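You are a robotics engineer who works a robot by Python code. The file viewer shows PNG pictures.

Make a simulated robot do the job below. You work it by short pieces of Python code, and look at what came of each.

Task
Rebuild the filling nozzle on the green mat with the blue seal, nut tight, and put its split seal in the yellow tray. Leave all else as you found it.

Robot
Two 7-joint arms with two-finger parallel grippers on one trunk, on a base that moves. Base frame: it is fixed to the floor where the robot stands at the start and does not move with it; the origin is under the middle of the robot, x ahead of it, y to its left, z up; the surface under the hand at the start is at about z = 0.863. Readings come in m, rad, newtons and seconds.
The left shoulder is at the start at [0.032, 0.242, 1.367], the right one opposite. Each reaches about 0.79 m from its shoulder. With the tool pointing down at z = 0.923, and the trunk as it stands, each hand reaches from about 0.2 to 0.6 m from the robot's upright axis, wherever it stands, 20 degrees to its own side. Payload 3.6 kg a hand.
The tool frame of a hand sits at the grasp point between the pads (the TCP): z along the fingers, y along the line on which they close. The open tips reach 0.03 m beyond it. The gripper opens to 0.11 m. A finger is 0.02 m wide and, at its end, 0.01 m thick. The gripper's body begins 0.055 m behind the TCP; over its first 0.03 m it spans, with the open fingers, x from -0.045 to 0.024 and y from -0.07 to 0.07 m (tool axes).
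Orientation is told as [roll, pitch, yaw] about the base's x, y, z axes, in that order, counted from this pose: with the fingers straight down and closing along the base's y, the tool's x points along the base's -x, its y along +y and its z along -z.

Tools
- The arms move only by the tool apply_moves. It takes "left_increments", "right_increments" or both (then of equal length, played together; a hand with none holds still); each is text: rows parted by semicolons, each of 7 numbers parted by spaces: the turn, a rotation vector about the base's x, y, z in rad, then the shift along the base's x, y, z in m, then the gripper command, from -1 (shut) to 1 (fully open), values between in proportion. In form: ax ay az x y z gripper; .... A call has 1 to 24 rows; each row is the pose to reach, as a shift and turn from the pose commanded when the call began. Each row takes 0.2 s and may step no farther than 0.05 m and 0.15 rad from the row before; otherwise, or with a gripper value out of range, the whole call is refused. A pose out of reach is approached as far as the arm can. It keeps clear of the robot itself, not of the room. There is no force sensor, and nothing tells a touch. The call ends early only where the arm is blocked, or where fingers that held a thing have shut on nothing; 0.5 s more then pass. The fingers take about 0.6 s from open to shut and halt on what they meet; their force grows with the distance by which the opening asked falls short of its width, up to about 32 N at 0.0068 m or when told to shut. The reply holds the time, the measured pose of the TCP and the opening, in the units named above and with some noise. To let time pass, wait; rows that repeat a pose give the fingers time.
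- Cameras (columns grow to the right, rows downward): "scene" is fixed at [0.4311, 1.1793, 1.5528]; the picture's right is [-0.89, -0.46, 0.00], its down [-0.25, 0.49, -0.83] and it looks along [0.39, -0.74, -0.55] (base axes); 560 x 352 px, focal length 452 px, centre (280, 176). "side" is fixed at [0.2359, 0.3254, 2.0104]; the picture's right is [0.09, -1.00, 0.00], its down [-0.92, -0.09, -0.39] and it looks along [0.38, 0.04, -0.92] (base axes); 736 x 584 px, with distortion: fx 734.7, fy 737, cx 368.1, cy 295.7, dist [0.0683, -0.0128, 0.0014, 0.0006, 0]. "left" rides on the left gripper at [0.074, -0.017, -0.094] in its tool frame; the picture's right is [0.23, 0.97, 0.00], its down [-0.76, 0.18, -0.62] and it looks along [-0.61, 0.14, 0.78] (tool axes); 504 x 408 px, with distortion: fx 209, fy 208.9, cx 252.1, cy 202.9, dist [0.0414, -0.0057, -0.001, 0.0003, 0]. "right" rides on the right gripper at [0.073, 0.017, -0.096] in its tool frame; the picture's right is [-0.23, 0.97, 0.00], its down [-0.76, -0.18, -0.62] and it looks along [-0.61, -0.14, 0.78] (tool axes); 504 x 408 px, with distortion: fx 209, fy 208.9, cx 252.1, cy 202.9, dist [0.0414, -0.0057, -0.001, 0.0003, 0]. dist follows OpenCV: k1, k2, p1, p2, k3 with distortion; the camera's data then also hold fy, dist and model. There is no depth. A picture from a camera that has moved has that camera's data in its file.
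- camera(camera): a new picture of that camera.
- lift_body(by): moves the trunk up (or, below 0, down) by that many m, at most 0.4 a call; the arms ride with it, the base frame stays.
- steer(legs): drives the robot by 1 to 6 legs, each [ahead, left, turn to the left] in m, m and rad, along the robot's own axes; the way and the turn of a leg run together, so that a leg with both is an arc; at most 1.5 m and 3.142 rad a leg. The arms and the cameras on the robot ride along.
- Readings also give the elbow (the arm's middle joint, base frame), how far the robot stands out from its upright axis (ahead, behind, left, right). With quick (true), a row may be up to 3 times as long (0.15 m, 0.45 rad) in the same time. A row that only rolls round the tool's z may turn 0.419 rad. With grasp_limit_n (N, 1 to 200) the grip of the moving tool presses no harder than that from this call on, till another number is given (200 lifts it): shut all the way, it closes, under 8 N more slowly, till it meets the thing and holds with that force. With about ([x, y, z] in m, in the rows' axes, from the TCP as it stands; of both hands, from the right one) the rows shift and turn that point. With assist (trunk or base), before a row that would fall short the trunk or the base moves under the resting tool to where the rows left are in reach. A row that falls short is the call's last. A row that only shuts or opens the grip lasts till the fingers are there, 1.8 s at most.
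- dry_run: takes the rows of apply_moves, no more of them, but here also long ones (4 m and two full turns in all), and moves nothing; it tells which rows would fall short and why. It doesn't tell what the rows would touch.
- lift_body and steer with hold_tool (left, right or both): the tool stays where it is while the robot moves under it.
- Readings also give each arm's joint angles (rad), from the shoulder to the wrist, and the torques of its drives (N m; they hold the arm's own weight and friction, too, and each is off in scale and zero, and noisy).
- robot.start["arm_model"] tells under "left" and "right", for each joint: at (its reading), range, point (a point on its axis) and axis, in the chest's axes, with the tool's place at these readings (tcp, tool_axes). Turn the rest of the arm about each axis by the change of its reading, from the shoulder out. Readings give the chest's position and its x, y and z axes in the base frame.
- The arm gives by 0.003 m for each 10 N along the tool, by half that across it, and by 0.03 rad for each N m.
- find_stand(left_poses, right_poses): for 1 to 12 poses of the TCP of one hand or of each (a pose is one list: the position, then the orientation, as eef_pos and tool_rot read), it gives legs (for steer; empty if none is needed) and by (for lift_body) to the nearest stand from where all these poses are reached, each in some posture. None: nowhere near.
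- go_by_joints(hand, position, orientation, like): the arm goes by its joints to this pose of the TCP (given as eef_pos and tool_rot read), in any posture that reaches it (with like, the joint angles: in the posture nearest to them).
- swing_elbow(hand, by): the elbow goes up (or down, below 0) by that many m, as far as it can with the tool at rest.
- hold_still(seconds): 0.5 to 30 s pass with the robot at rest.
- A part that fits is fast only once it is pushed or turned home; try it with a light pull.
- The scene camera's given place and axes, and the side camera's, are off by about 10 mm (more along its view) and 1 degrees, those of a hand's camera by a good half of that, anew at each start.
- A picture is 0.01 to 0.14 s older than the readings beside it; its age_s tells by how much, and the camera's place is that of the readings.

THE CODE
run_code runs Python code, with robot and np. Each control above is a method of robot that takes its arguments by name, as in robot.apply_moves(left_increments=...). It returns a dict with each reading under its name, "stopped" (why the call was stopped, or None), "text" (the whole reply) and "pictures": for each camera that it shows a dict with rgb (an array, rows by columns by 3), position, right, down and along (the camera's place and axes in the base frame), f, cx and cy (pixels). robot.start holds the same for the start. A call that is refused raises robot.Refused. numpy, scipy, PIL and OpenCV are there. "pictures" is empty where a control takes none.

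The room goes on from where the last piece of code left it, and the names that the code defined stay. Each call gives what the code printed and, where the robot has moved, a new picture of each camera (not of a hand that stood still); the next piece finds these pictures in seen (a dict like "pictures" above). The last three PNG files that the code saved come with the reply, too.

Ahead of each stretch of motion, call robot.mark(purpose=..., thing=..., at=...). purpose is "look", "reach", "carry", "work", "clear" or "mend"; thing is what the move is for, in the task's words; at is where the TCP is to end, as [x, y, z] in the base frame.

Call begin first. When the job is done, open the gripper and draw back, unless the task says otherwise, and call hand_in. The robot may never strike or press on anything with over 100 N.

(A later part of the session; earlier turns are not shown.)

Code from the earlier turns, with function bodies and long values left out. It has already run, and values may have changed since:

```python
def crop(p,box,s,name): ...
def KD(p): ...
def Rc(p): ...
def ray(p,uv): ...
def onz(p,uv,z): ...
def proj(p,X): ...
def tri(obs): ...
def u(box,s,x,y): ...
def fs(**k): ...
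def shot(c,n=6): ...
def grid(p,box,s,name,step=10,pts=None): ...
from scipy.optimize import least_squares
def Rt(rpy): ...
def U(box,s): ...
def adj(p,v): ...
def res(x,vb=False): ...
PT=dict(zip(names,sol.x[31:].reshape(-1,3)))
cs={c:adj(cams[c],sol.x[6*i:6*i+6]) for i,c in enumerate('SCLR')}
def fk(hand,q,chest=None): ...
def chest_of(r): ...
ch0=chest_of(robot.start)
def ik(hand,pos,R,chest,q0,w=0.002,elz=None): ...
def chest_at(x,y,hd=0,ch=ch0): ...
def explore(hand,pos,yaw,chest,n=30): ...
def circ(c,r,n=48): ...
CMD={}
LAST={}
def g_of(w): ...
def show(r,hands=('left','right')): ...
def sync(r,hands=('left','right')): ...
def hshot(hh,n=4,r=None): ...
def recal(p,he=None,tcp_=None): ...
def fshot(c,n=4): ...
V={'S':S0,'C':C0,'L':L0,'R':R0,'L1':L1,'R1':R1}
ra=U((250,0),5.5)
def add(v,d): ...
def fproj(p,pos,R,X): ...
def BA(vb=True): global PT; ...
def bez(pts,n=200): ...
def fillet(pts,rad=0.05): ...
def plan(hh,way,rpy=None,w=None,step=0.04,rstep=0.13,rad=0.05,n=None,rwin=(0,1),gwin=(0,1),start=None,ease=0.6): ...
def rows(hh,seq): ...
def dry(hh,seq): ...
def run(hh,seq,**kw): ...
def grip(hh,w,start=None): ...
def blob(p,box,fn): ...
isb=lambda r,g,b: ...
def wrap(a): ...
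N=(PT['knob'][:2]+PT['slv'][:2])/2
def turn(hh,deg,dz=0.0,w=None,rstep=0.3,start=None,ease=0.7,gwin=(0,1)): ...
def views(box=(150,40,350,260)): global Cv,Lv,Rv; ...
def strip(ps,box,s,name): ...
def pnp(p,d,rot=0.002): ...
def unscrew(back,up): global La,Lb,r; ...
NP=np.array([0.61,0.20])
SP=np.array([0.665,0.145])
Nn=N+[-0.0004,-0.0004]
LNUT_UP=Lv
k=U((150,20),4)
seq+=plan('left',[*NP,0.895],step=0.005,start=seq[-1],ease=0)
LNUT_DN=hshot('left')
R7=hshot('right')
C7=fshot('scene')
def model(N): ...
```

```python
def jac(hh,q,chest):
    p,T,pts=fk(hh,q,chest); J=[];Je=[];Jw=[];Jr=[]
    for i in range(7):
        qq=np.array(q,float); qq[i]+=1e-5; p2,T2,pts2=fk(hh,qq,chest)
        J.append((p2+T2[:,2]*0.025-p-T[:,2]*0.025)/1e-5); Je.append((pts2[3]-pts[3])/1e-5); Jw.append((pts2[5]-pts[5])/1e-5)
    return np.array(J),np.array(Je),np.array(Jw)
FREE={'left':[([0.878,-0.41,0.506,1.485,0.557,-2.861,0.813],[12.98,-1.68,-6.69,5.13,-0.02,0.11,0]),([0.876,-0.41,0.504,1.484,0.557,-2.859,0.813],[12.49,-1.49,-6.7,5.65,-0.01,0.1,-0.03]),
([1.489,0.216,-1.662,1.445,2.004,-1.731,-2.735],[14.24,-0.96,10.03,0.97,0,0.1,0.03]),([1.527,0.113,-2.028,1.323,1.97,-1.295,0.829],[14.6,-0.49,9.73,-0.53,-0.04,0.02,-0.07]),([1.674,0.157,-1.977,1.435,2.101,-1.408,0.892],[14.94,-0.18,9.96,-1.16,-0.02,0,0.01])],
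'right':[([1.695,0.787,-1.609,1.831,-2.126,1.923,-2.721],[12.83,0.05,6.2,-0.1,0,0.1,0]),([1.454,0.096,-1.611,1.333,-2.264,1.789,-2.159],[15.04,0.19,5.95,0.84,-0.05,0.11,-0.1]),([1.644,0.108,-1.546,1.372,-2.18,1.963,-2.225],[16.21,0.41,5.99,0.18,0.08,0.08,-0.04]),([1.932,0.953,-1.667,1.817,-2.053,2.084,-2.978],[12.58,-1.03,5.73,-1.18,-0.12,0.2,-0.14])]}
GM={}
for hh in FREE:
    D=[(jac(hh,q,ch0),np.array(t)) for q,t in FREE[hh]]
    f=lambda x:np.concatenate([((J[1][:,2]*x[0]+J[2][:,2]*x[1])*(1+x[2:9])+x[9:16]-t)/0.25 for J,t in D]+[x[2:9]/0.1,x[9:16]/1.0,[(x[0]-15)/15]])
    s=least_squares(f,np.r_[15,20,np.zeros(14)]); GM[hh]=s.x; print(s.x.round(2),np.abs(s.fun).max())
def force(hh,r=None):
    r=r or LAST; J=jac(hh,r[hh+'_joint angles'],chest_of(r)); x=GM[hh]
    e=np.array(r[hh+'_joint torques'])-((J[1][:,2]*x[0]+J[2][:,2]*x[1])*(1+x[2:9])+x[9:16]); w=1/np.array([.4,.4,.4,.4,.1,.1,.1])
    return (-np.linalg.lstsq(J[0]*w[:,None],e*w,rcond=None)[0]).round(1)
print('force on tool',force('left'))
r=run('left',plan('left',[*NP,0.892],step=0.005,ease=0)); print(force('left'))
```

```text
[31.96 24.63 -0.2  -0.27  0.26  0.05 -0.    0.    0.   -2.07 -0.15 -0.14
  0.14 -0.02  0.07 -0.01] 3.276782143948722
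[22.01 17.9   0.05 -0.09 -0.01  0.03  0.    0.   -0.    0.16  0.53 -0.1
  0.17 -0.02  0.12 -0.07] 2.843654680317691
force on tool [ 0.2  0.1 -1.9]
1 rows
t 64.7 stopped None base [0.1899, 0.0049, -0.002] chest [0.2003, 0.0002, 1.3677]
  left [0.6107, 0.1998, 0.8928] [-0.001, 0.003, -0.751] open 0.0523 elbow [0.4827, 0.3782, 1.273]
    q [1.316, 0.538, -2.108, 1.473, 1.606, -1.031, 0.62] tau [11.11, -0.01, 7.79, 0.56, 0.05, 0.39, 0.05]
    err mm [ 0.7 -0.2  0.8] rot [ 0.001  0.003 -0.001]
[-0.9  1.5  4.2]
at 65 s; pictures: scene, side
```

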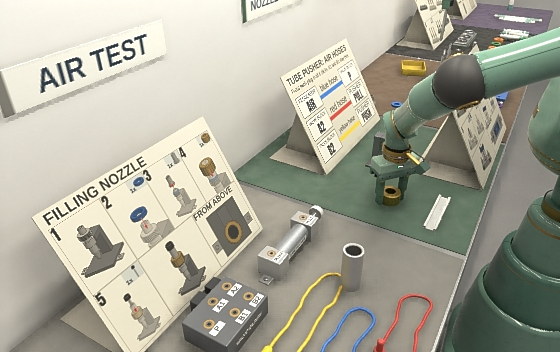

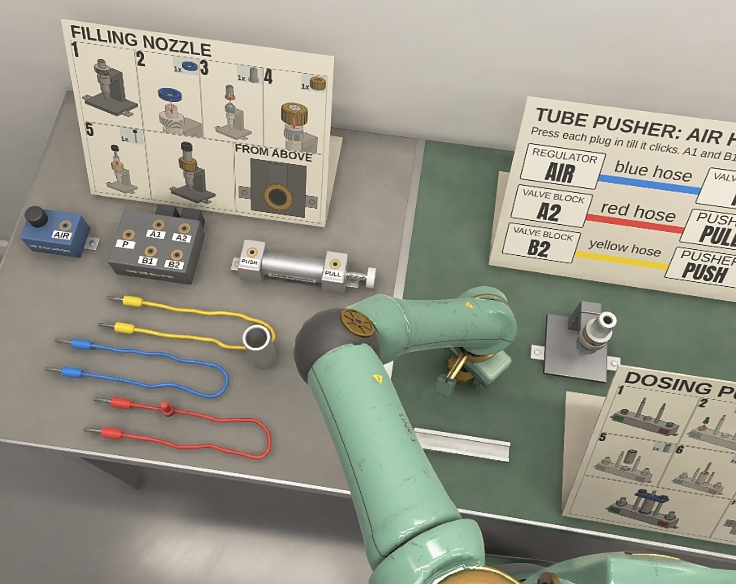

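```python
LNUT_DN2=hshot('left')
robot.mark(purpose='clear',thing='nozzle nut',at=[*NP,0.892])
r=run('left',grip('left',0.072)); LNUT_REL=hshot('left')
robot.mark(purpose='reach',thing='nozzle sleeve',at=[*N,1.026])
seq=plan('left',[[*NP,1.09],[*N,1.09],[*N,1.026]],w=0.052,step=0.045,rad=0.07,gwin=(0.2,0.6))
r=run('left',seq); print(force('left'))
LS0=hshot('left'); grid(LS0,(150,20,350,240),4,'a.png',10,proj(LS0,model(N)))
strip([LNUT_DN,LNUT_DN2,LNUT_REL],(170,90,330,240),3,'c.png')
```

```text
1 rows
t 65.3 stopped None base [0.1899, 0.0049, -0.002] chest [0.2002, -0.0, 1.3677]
  left [0.611, 0.2, 0.8928] [-0.001, 0.001, -0.751] open 0.0722 elbow [0.4827, 0.3782, 1.273]
    q [1.316, 0.539, -2.107, 1.471, 1.607, -1.03, 0.616] tau [10.65, 0.3, 5.91, 0.92, -0.04, 0.03, 0.07]
    err mm [1.  0.  0.8] rot [-0.     0.001 -0.001]
12 rows
t 68.9 stopped None base [0.1899, 0.0049, -0.002] chest [0.2004, 0.0002, 1.3678]
  left [0.6493, 0.0206, 1.0247] [-0.004, 0.002, -0.749] open 0.0514 elbow [0.532, 0.2546, 1.342]
    q [1.566, 0.124, -2.028, 1.346, 2.009, -1.311, 0.833] tau [13.74, -0.57, 8.69, -0.64, 0.01, 0.05, -0.03]
    err mm [ 1.7  1.  -1.3] rot [-0.002  0.004  0.001]
[ 0.2 -0.   1.5]
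at 69 s; pictures: scene, left, side, a.png, c.png
```

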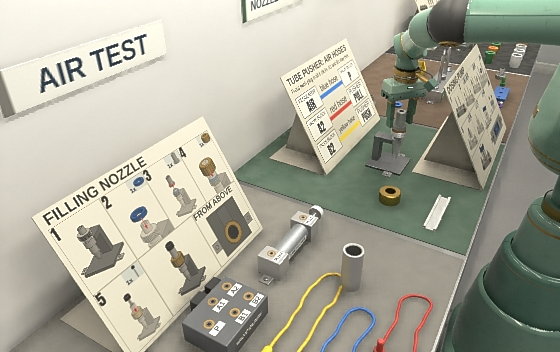

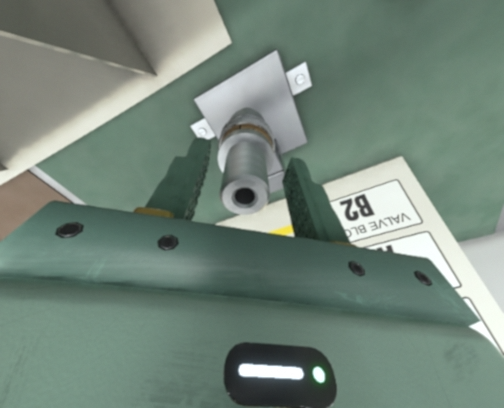

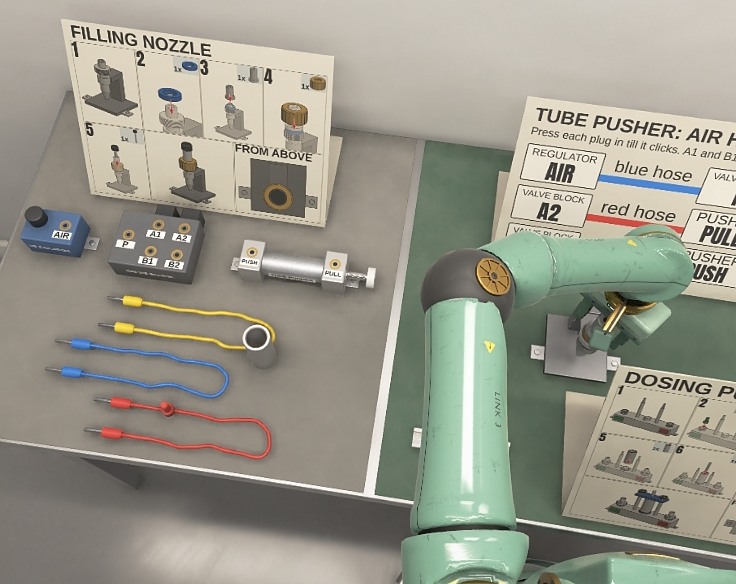

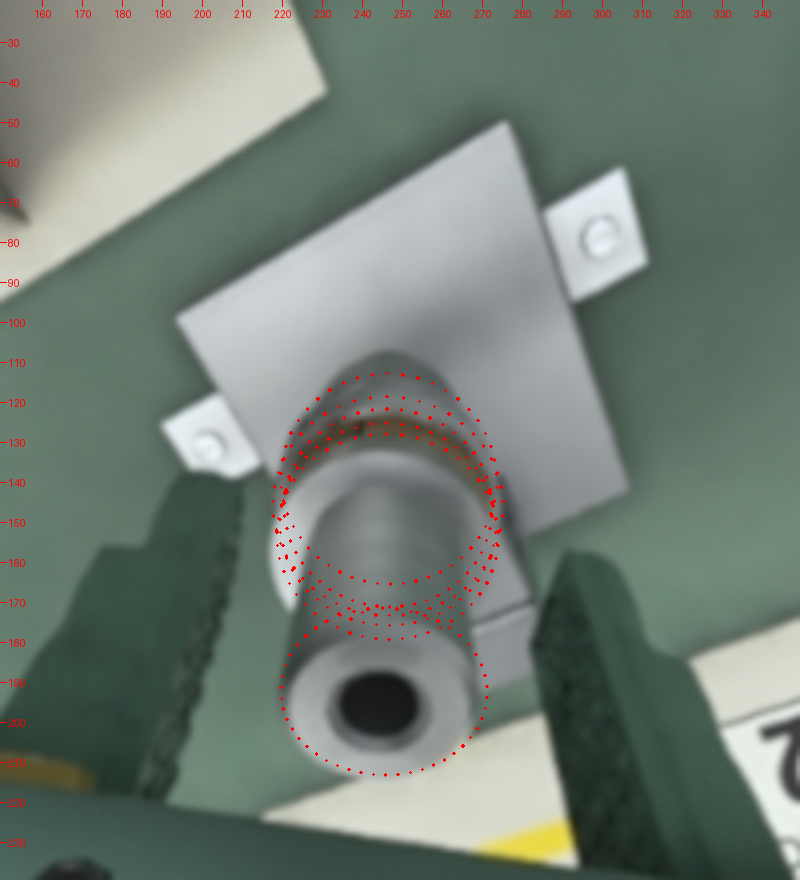

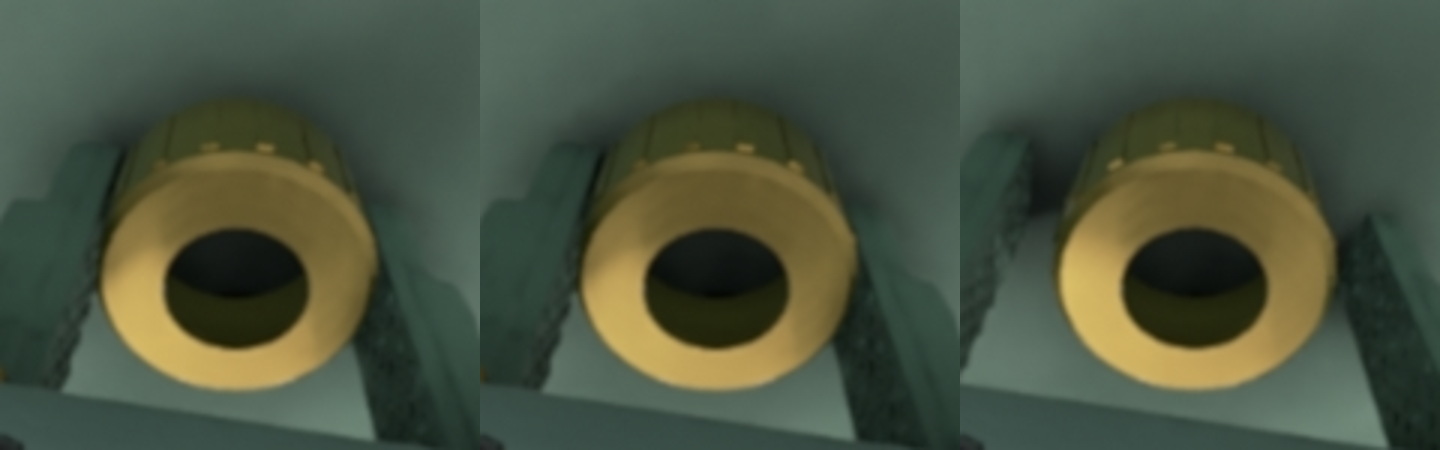

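```python
r=run('left',grip('left',0)); LS1=hshot('left'); SLV_Z=r['left_eef_pos']
robot.mark(purpose='carry',thing='nozzle sleeve',at=[*SP,0.903])
r=run('left',plan('left',[*N,1.066],step=0.014)); print(force('left'))
views((150,20,350,240)); LS2=Lv
strip([LS0,LS1,LS2],(180,80,320,240),3.5,'a.png')
```

```text
1 rows
t 69.6 stopped None base [0.1898, 0.0049, -0.002] chest [0.2002, -0.0003, 1.3678]
  left [0.6475, 0.0203, 1.025] [-0.004, 0.0, -0.749] open 0.0261 elbow [0.5317, 0.2551, 1.3414]
    q [1.567, 0.124, -2.026, 1.349, 2.009, -1.311, 0.834] tau [13.76, 0.45, 6.98, -0.9, -0.41, -0.18, 0.08]
    err mm [-0.1  0.7 -1. ] rot [-0.003  0.003  0.001]
4 rows
t 70.8 stopped None base [0.1899, 0.0049, -0.002] chest [0.2006, -0.0, 1.3678]
  left [0.6501, 0.0201, 1.0653] [-0.004, 0.002, -0.749] open 0.0262 elbow [0.5329, 0.2627, 1.3675]
    q [1.648, 0.147, -1.998, 1.408, 2.08, -1.374, 0.867] tau [14.13, -0.61, 9.72, -1.36, 0.03, 0.11, -0.01]
    err mm [ 2.5  0.5 -0.7] rot [-0.002  0.004  0.001]
[-0.   0.5  0.4]
at 71 s; pictures: scene, left, side, b.png, c.png, a.png
```

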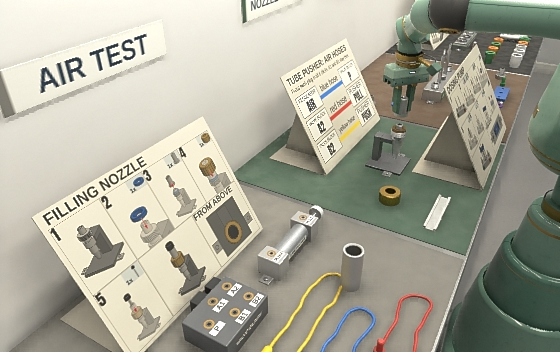

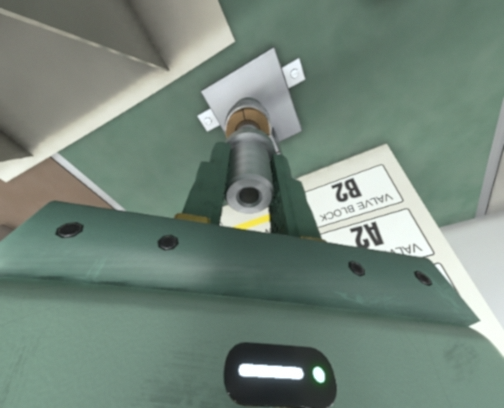

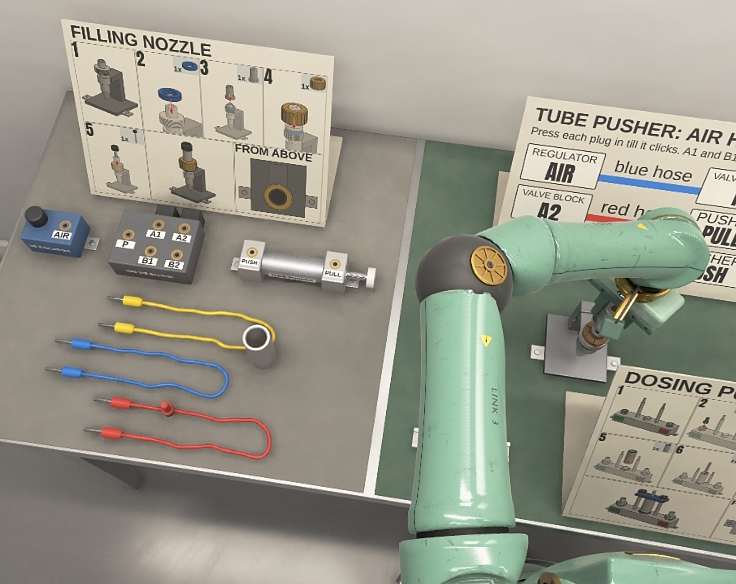

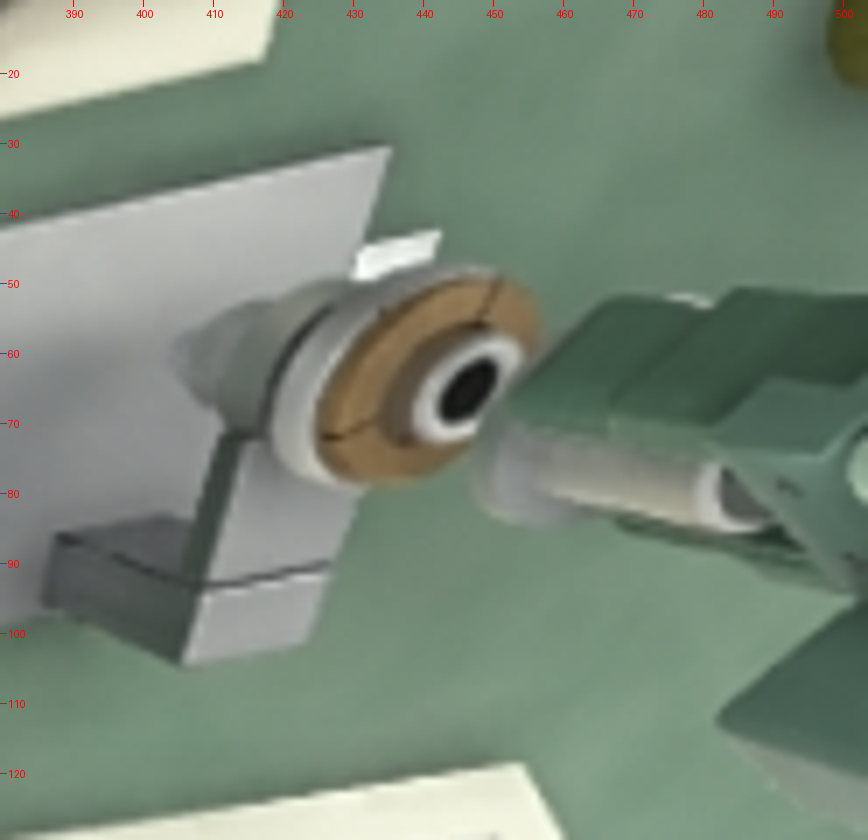

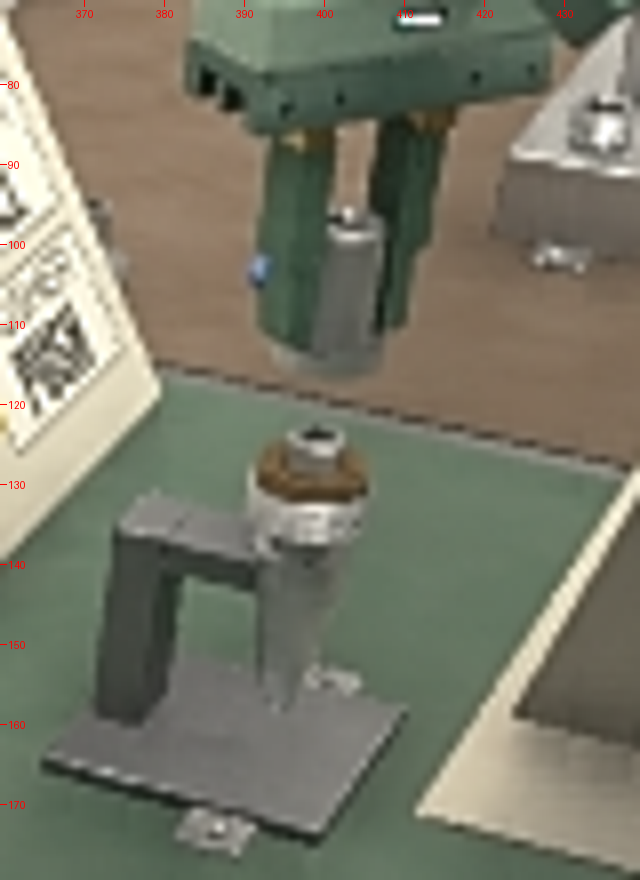

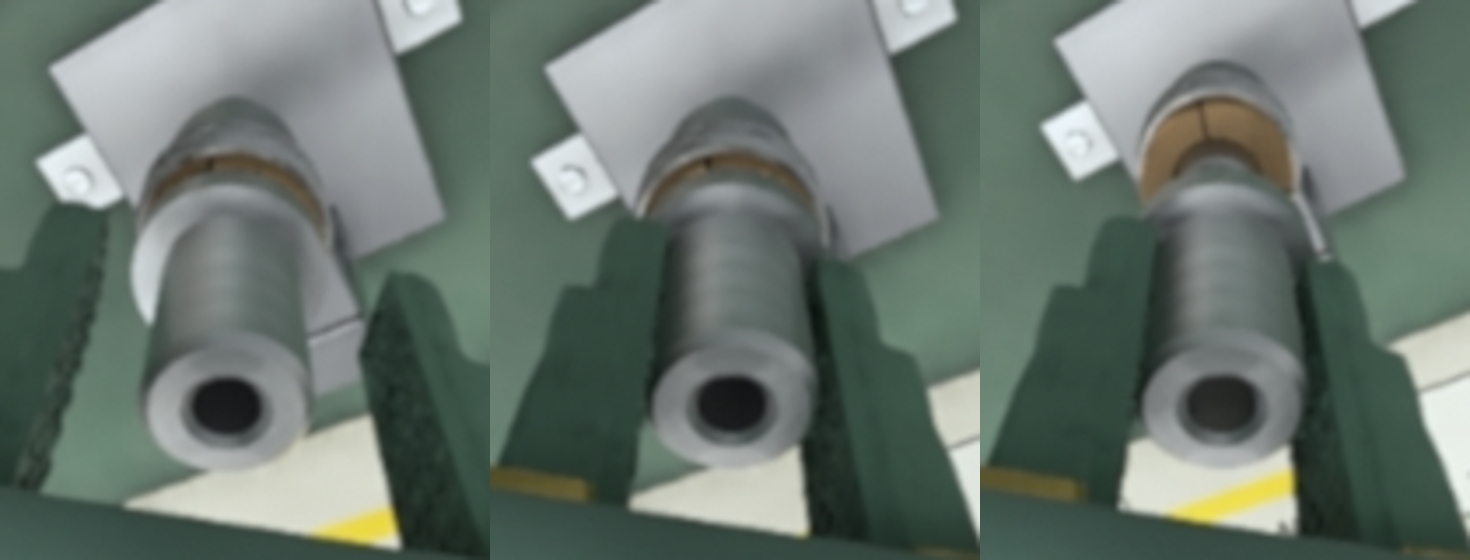

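```python
R8=Rv; C8=Cv
R8['tcp']=(np.array([0.6197,-0.2802,1.2807]),Rt([0.002,0,0.005])); print(LAST['right_eef_pos'],LAST['right_tool_rot'])
V['R8']=R8; k=U((380,10),7)
add('R8',{'plFL':k(391,146),'spig':k(468,390),'slv':U((390,30),11)(845,436),'crack':k(501,281),'blue':blob(R8,(205,138,232,165),isb),'brBR':k(183,664)})
add('C',{'spig':U((360,70),8)(317,437)})
V['LS2']=LS2; k=U((180,80),3.5)
add('LS2',{'plFR':k(1053-980,41),'plBL':k(1406-980,176),'tabR':k(1077-980,143),'crack':k(1203-980,103)})
V['LS0']=LS0; k=U((150,20),4)
add('LS0',{'plFR':k(175,319),'plFL':k(508,120),'plBL':k(630,490),'tabL':k(601,236),'tabR':k(208,447),'cardBL':k(328,93),'slv':k(379,703)})
add('R1',{'brBR':ra(759,671)}); add('L2',{'brBR':U((100,0),4)(396,254)}); add('S',{'brBR':U((560,290),12)(492,160)})
grid(R8,(350,10,470,120),9,'a.png',10)
BA()
for n in ['knob','slv','spig','crack','brBR','tabL','tabR','plFL','plBR','cardBL','matFL','blue']: print(n,PT[n])
def model(N): return np.vstack([circ([*N,z],r,36) for z,r in [(0.996,0.009),(0.984,0.0185),(0.978,0.0185),(0.978,0.0205),(0.966,0.0205)]])
grid(R8,(405,38,470,90),16,'b.png',10,proj(cs['R8'],model(N)))
grid(C8,(380,115,415,145),25,'c.png',10,proj(cs['C'],model(N)))
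```

```text
[0.6215, -0.2801, 1.2809] [0.002, 0.0, 0.005]
  big tabR C [-0.9021 -0.1442]
  fing L 1.36 0.31
  fing R 0.38 0.25
[[ 0.001   0.0068 -0.0012 -0.0086 -0.0078 -0.006 ]
 [-0.0064  0.002   0.0037 -0.0056 -0.0122 -0.0104]
 [-0.0086  0.0024 -0.0029 -0.0149 -0.0034 -0.0008]
 [ 0.0069  0.0005 -0.0088 -0.0024 -0.0005 -0.0015]] [ 0.0092  0.0557  0.0301  0.0227 -0.0631  0.0459  0.0252]
{'L': [0.3, -0.1, 0.2, -0.0, -0.5, -0.1], 'R': [0.2, -0.1, 0.2, -0.1, -0.6, -0.1], 'L1': [-0.1, 0.0, -0.0, 0.0, 0.2, 0.0], 'R1': [-0.3, -0.1, -0.1, -0.3, 0.7, 0.5], 'R2': [0.2, 0.1, 0.1, -0.0, -0.5, 0.4], 'R4': [-0.2, -0.1, 0.0, 0.2, 0.6, -0.4], 'L2': [-0.1, -0.5, -0.1, -0.1, 0.1, -0.3], 'L3': [0.0, 0.4, -0.2, 0.4, -0.0, 0.1], 'R8': [0.2, 0.1, 0.1, 0.3, -0.4, -0.3], 'LS2': [-0.5, 0.0, -0.1, 0.1, 0.3, -0.2], 'LS0': [0.2, 0.0, -0.2, -0.2, -0.0, 0.1]}
knob [0.647  0.0197 1.0528]
slv [0.6479 0.0189 1.0327]
spig [0.6473 0.0194 0.9931]
crack [0.6301 0.0261 0.9836]
brBR [0.7103 0.0007 0.9478]
tabL [0.651  0.0811 0.8662]
tabR [ 0.6433 -0.0428  0.8651]
plFL [0.6168 0.0702 0.8678]
plBR [ 0.713  -0.0342  0.8686]
cardBL [0.5907 0.0351 0.8639]
matFL [0.4023 0.327  0.8593]
blue [ 0.7495 -0.403   0.8666]
at 71 s; pictures: a.png, b.png, c.png
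```

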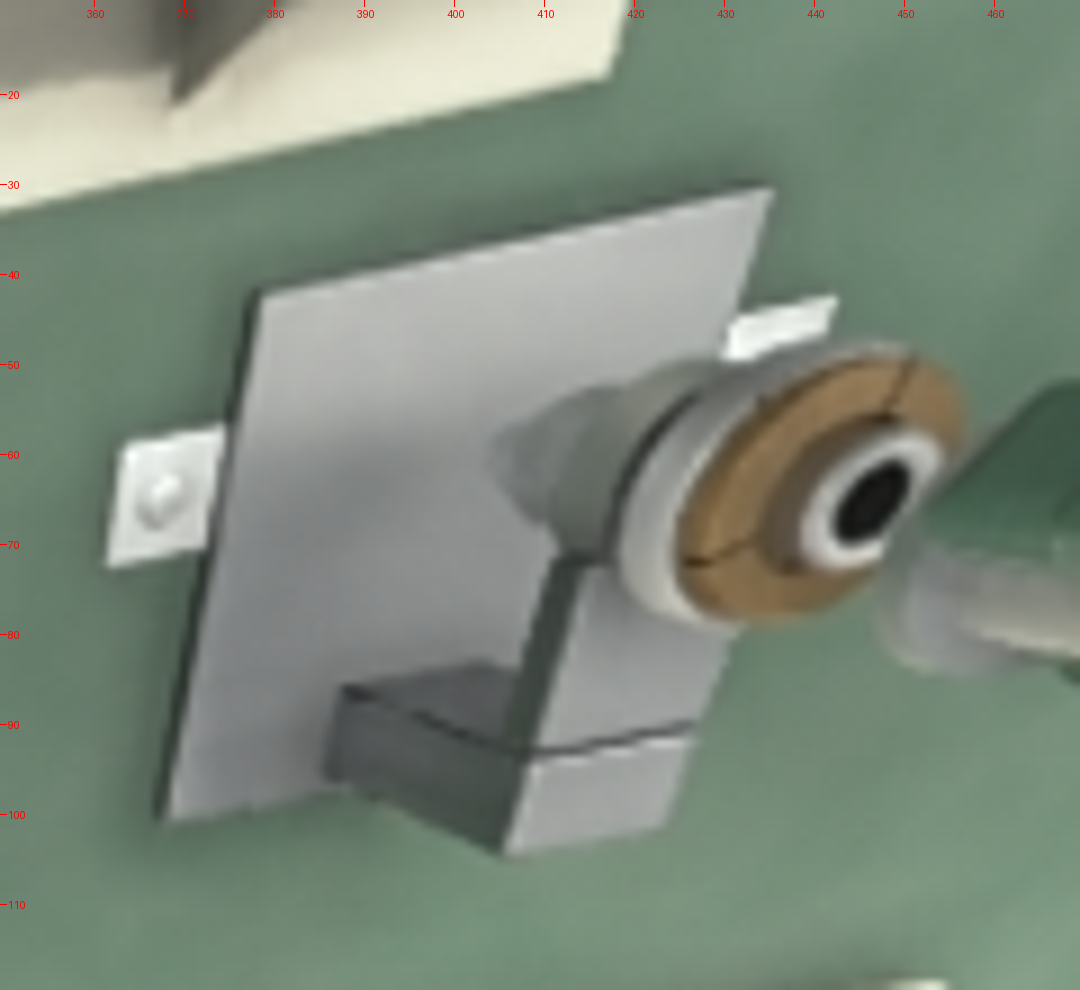

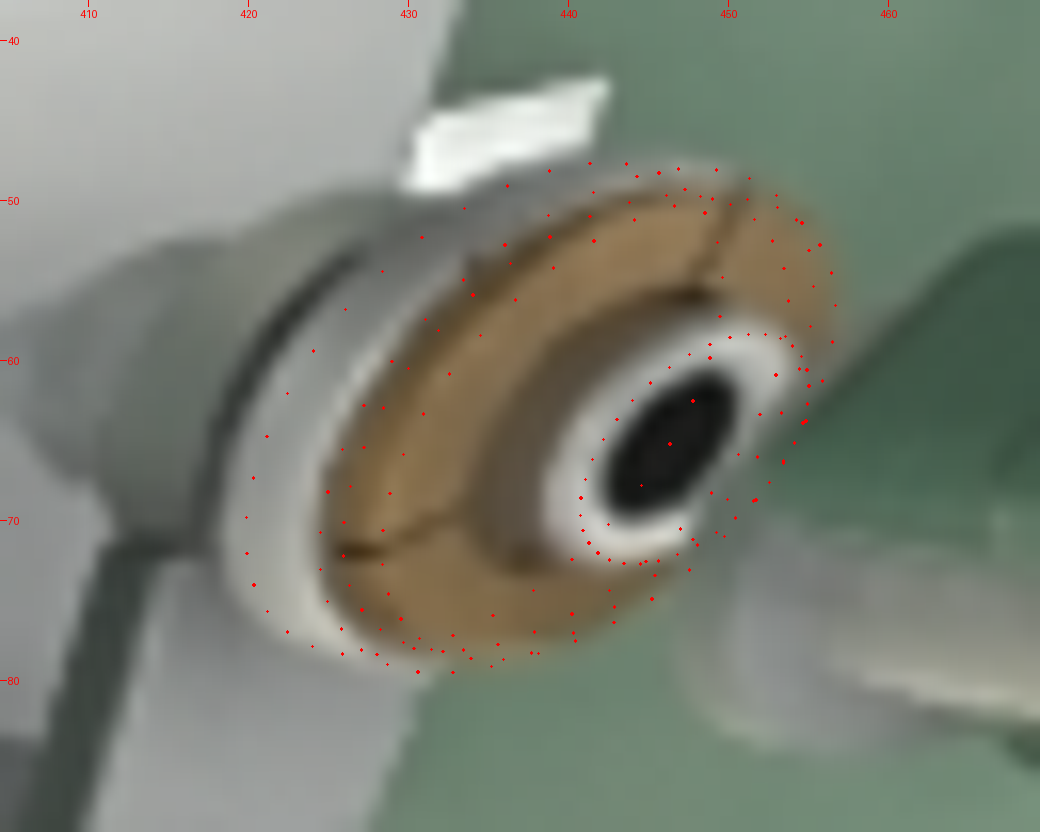

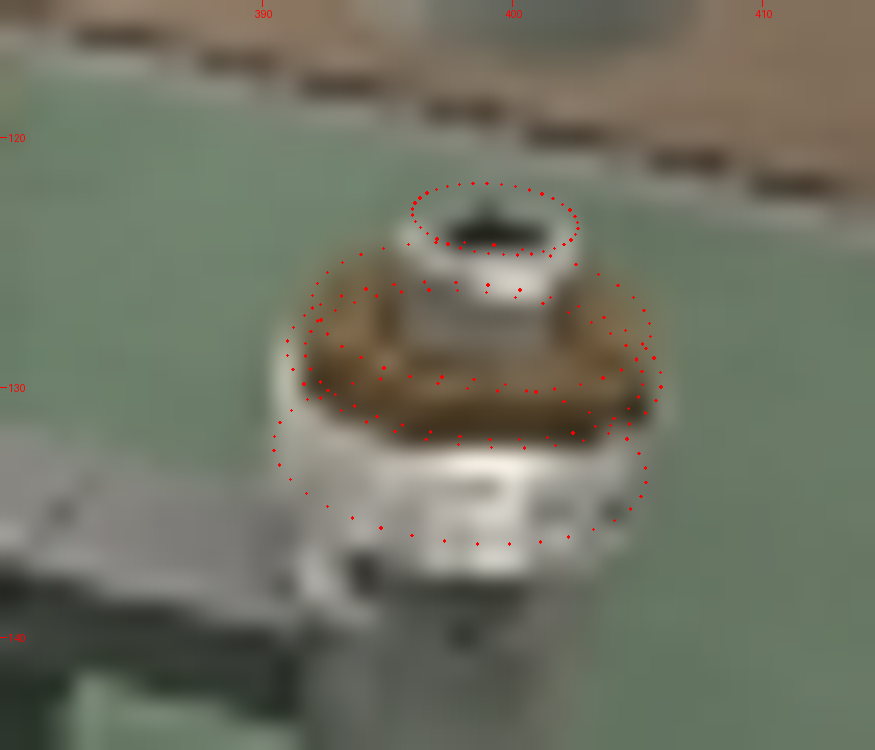

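```python
k=U((350,10),9); add('R8',{'plFR':k(262,296),'plBR':k(166,823),'tabR':k(162,497),'cardBL':k(610,76)})
seq=plan('left',[[*SP,1.066],[*SP,0.912]],step=0.045,rad=0.06); seq+=plan('left',[*SP,0.9015],step=0.005,start=seq[-1],ease=0)
r=run('left',seq); print(force('left')); LS3=hshot('left')
strip([LS2,LS3],(180,80,320,240),3.5,'a.png')
```

```text
11 rows
t 73.2 stopped None base [0.1899, 0.0049, -0.002] chest [0.2004, 0.0001, 1.3677]
  left [0.6644, 0.144, 0.9023] [-0.002, 0.0, -0.749] open 0.0262 elbow [0.5058, 0.3174, 1.2644]
    q [1.306, 0.33, -2.042, 1.187, 1.792, -1.107, 0.501] tau [13.96, 0.01, 7.42, 0.18, -0.02, 0.06, -0.04]
    err mm [-0.6 -1.   0.8] rot [-0.001  0.001  0.001]
[ 0.  -0.2  0.4]
at 73 s; pictures: scene, left, side, a.png
```

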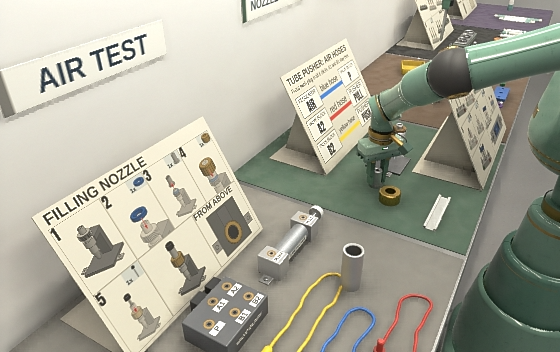

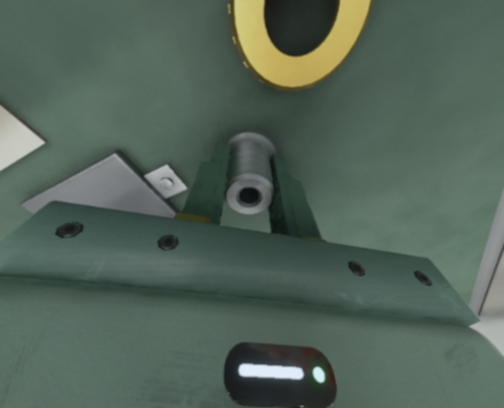

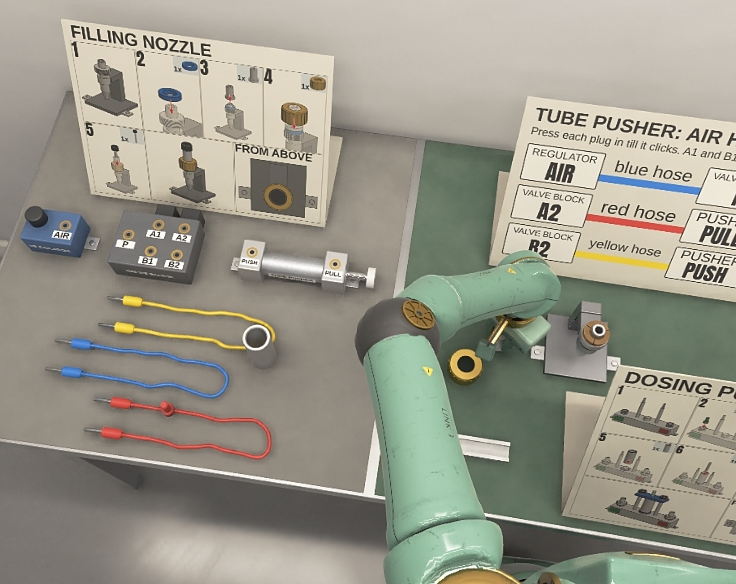

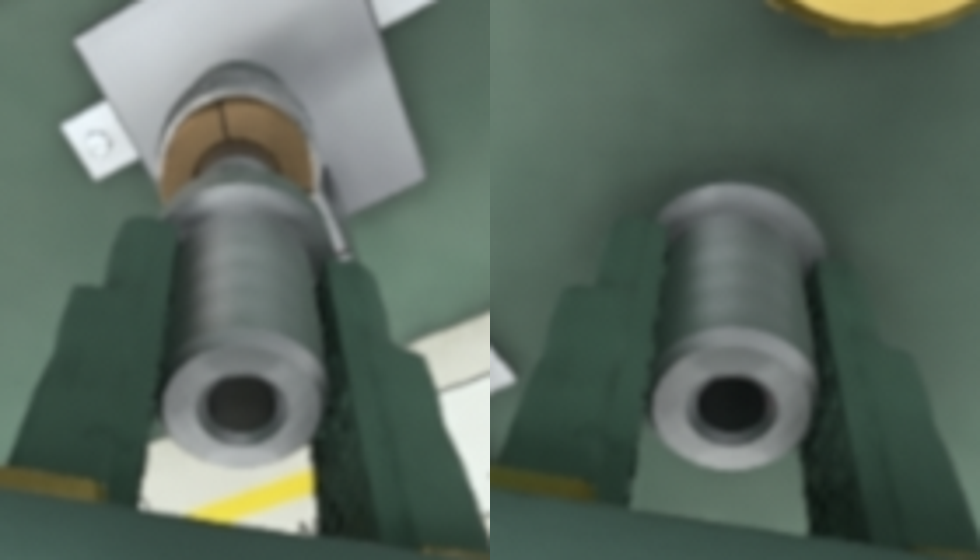

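```python
robot.mark(purpose='clear',thing='nozzle sleeve',at=[*SP,0.9015])
r=run('left',grip('left',0.054)); LS4=hshot('left')
robot.mark(purpose='reach',thing='split seal',at=[*N,1.008])
seq=plan('left',[[*SP,1.055],[*N,1.055],[*N,1.018]],step=0.04,rad=0.05)
r=run('left',seq); print(force('left'))
def model(N): return np.vstack([circ([*N,z],r,36) for z,r in [(0.993,0.0095),(0.983,0.019),(0.977,0.021)]])
views(); LD0=Lv; grid(LD0,(170,40,330,220),5.5,'a.png',10,proj(LD0,model(N)))
strip([LS3,LS4],(180,80,320,240),3.5,'c.png')
```

```text
1 rows
t 73.8 stopped None base [0.1899, 0.0049, -0.002] chest [0.2004, 0.0002, 1.3677]
  left [0.6647, 0.1458, 0.9025] [-0.004, 0.0, -0.749] open 0.054 elbow [0.5082, 0.3189, 1.261]
    q [1.304, 0.328, -2.04, 1.18, 1.794, -1.107, 0.496] tau [13.53, -0.56, 7.08, 0.2, 0.04, 0.04, 0.02]
    err mm [-0.3  0.8  1. ] rot [-0.003  0.003  0.001]
10 rows
t 76.3 stopped None base [0.1899, 0.0049, -0.002] chest [0.2003, -0.0001, 1.3679]
  left [0.6488, 0.0195, 1.0162] [-0.004, 0.002, -0.749] open 0.054 elbow [0.5304, 0.2524, 1.3361]
    q [1.545, 0.113, -2.028, 1.326, 1.997, -1.306, 0.826] tau [14.25, -0.21, 9.05, -0.43, -0.1, -0.05, 0.02]
    err mm [ 1.2 -0.1 -1.8] rot [-0.002  0.004  0.001]
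[-0.1 -0.5  0.2]
at 76 s; pictures: scene, left, side, b.png, a.png, c.png
```

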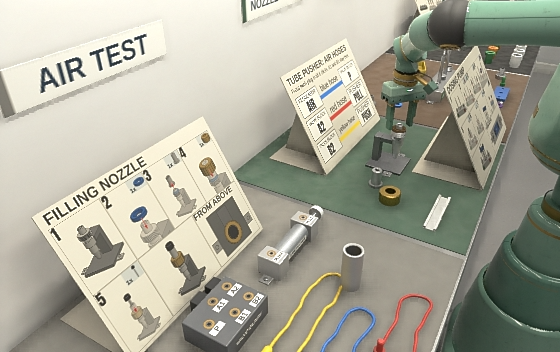

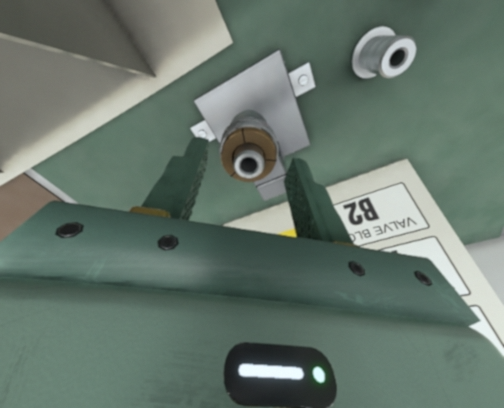

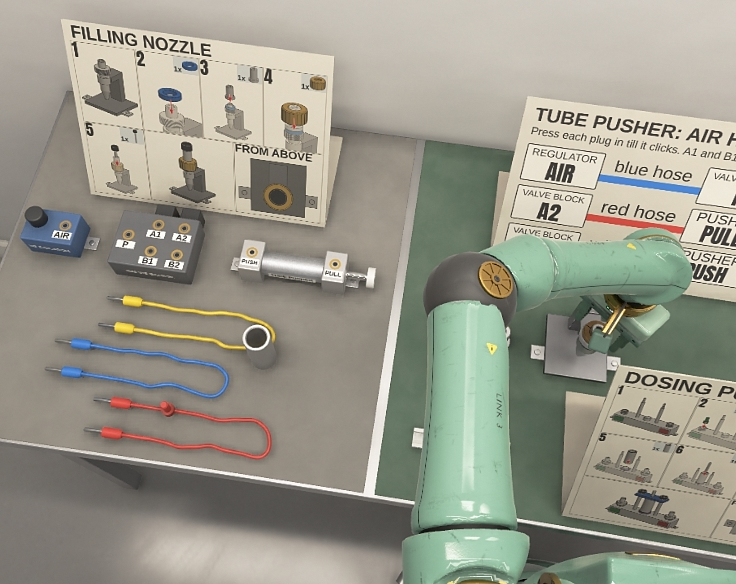

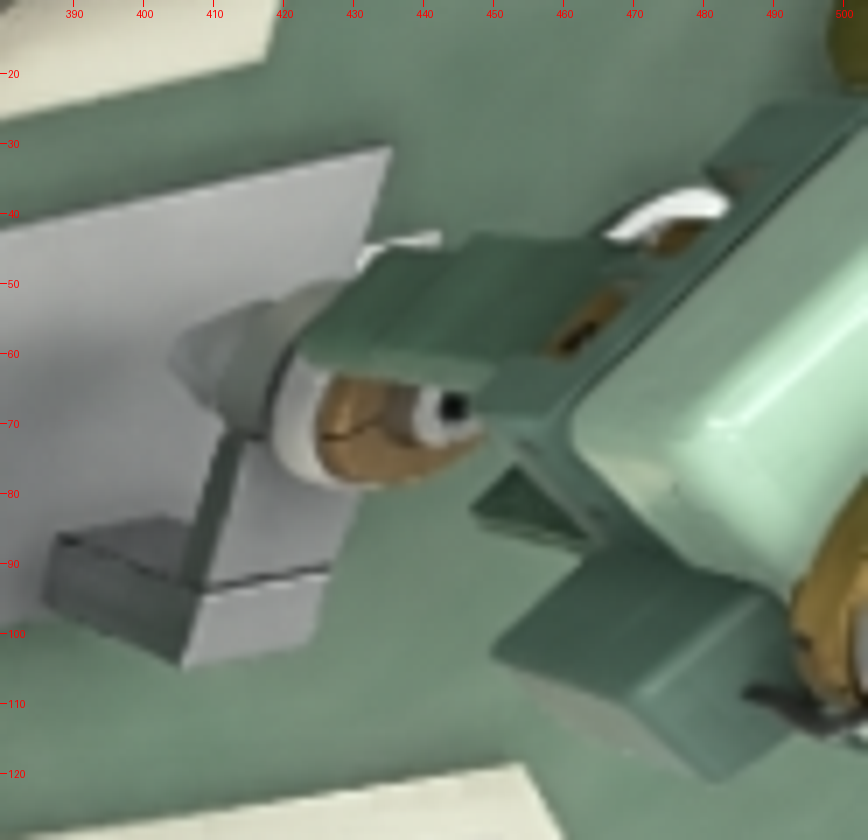

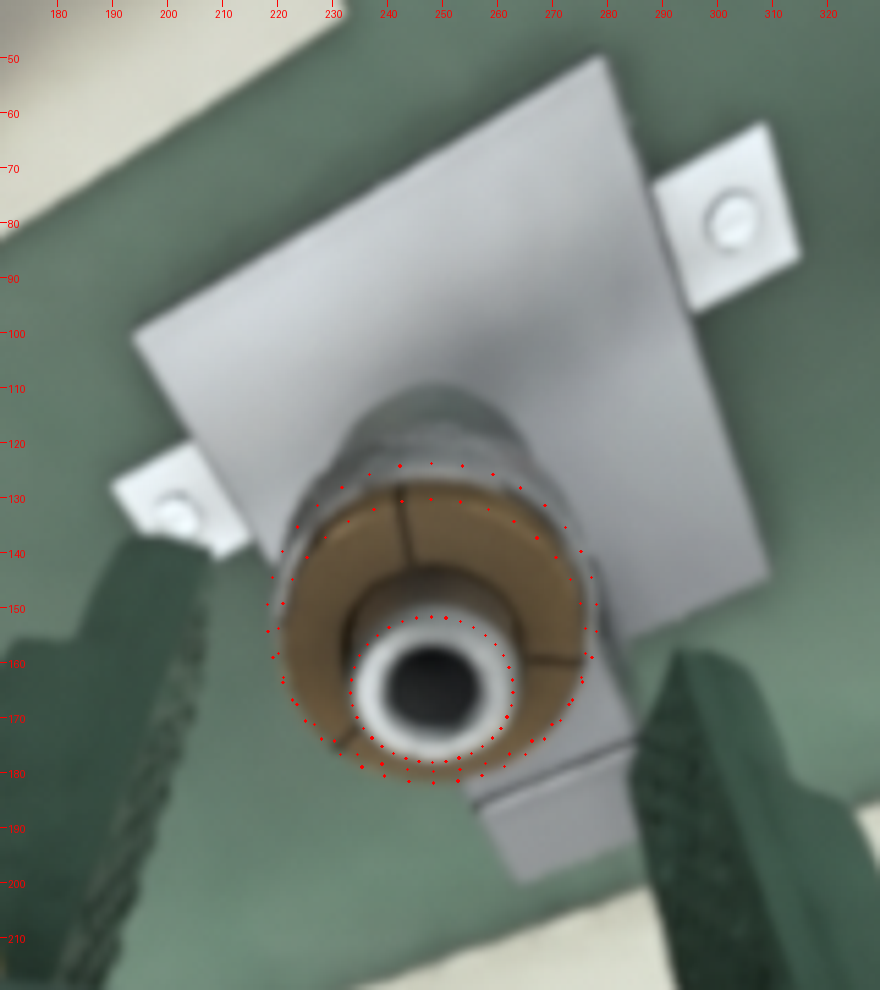

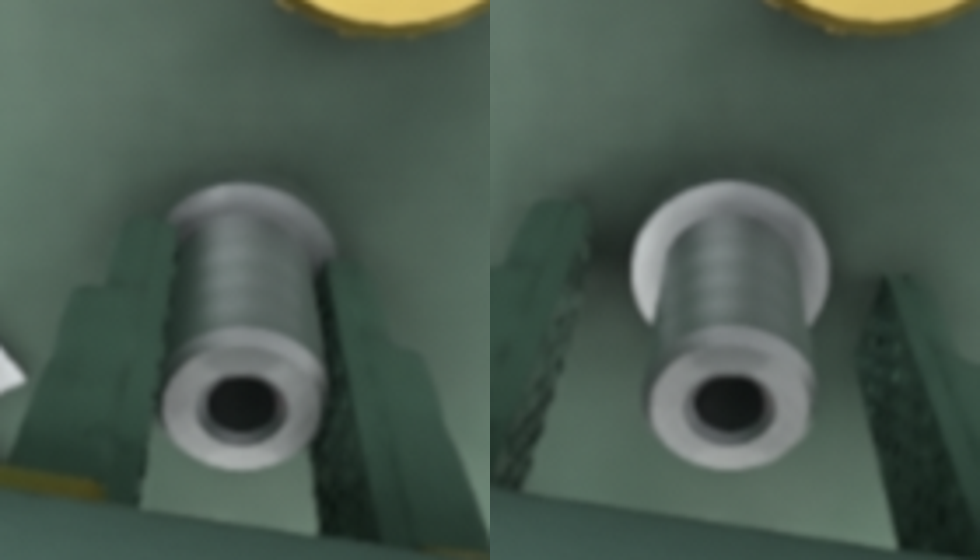

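```python
Ns=N+[-0.0008,-0.0003]
seq=plan('left',[*Ns,1.0098],step=0.005,ease=0); seq+=grip('left',0,seq[-1])
r=run('left',seq,grasp_limit_n=15); print(force('left'))
views(); LD1=Lv; grid(LD1,(170,40,330,220),5.5,'a.png',10,proj(LD1,model(N)))
```

```text
3 rows
t 78.5 stopped None base [0.1899, 0.0049, -0.002] chest [0.2004, 0.0001, 1.368]
  left [0.648, 0.0196, 1.0103] [-0.004, 0.005, -0.75] open 0.0365 elbow [0.531, 0.2531, 1.327]
    q [1.529, 0.113, -2.03, 1.319, 1.983, -1.297, 0.822] tau [13.59, -0.8, 8.82, -0.11, -0.09, 0.08, 0.03]
    err mm [1.2 0.3 0.5] rot [0.    0.006 0.001]
[-0.1  0.3  1.8]
at 79 s; pictures: scene, left, side, b.png, c.png, a.png
```

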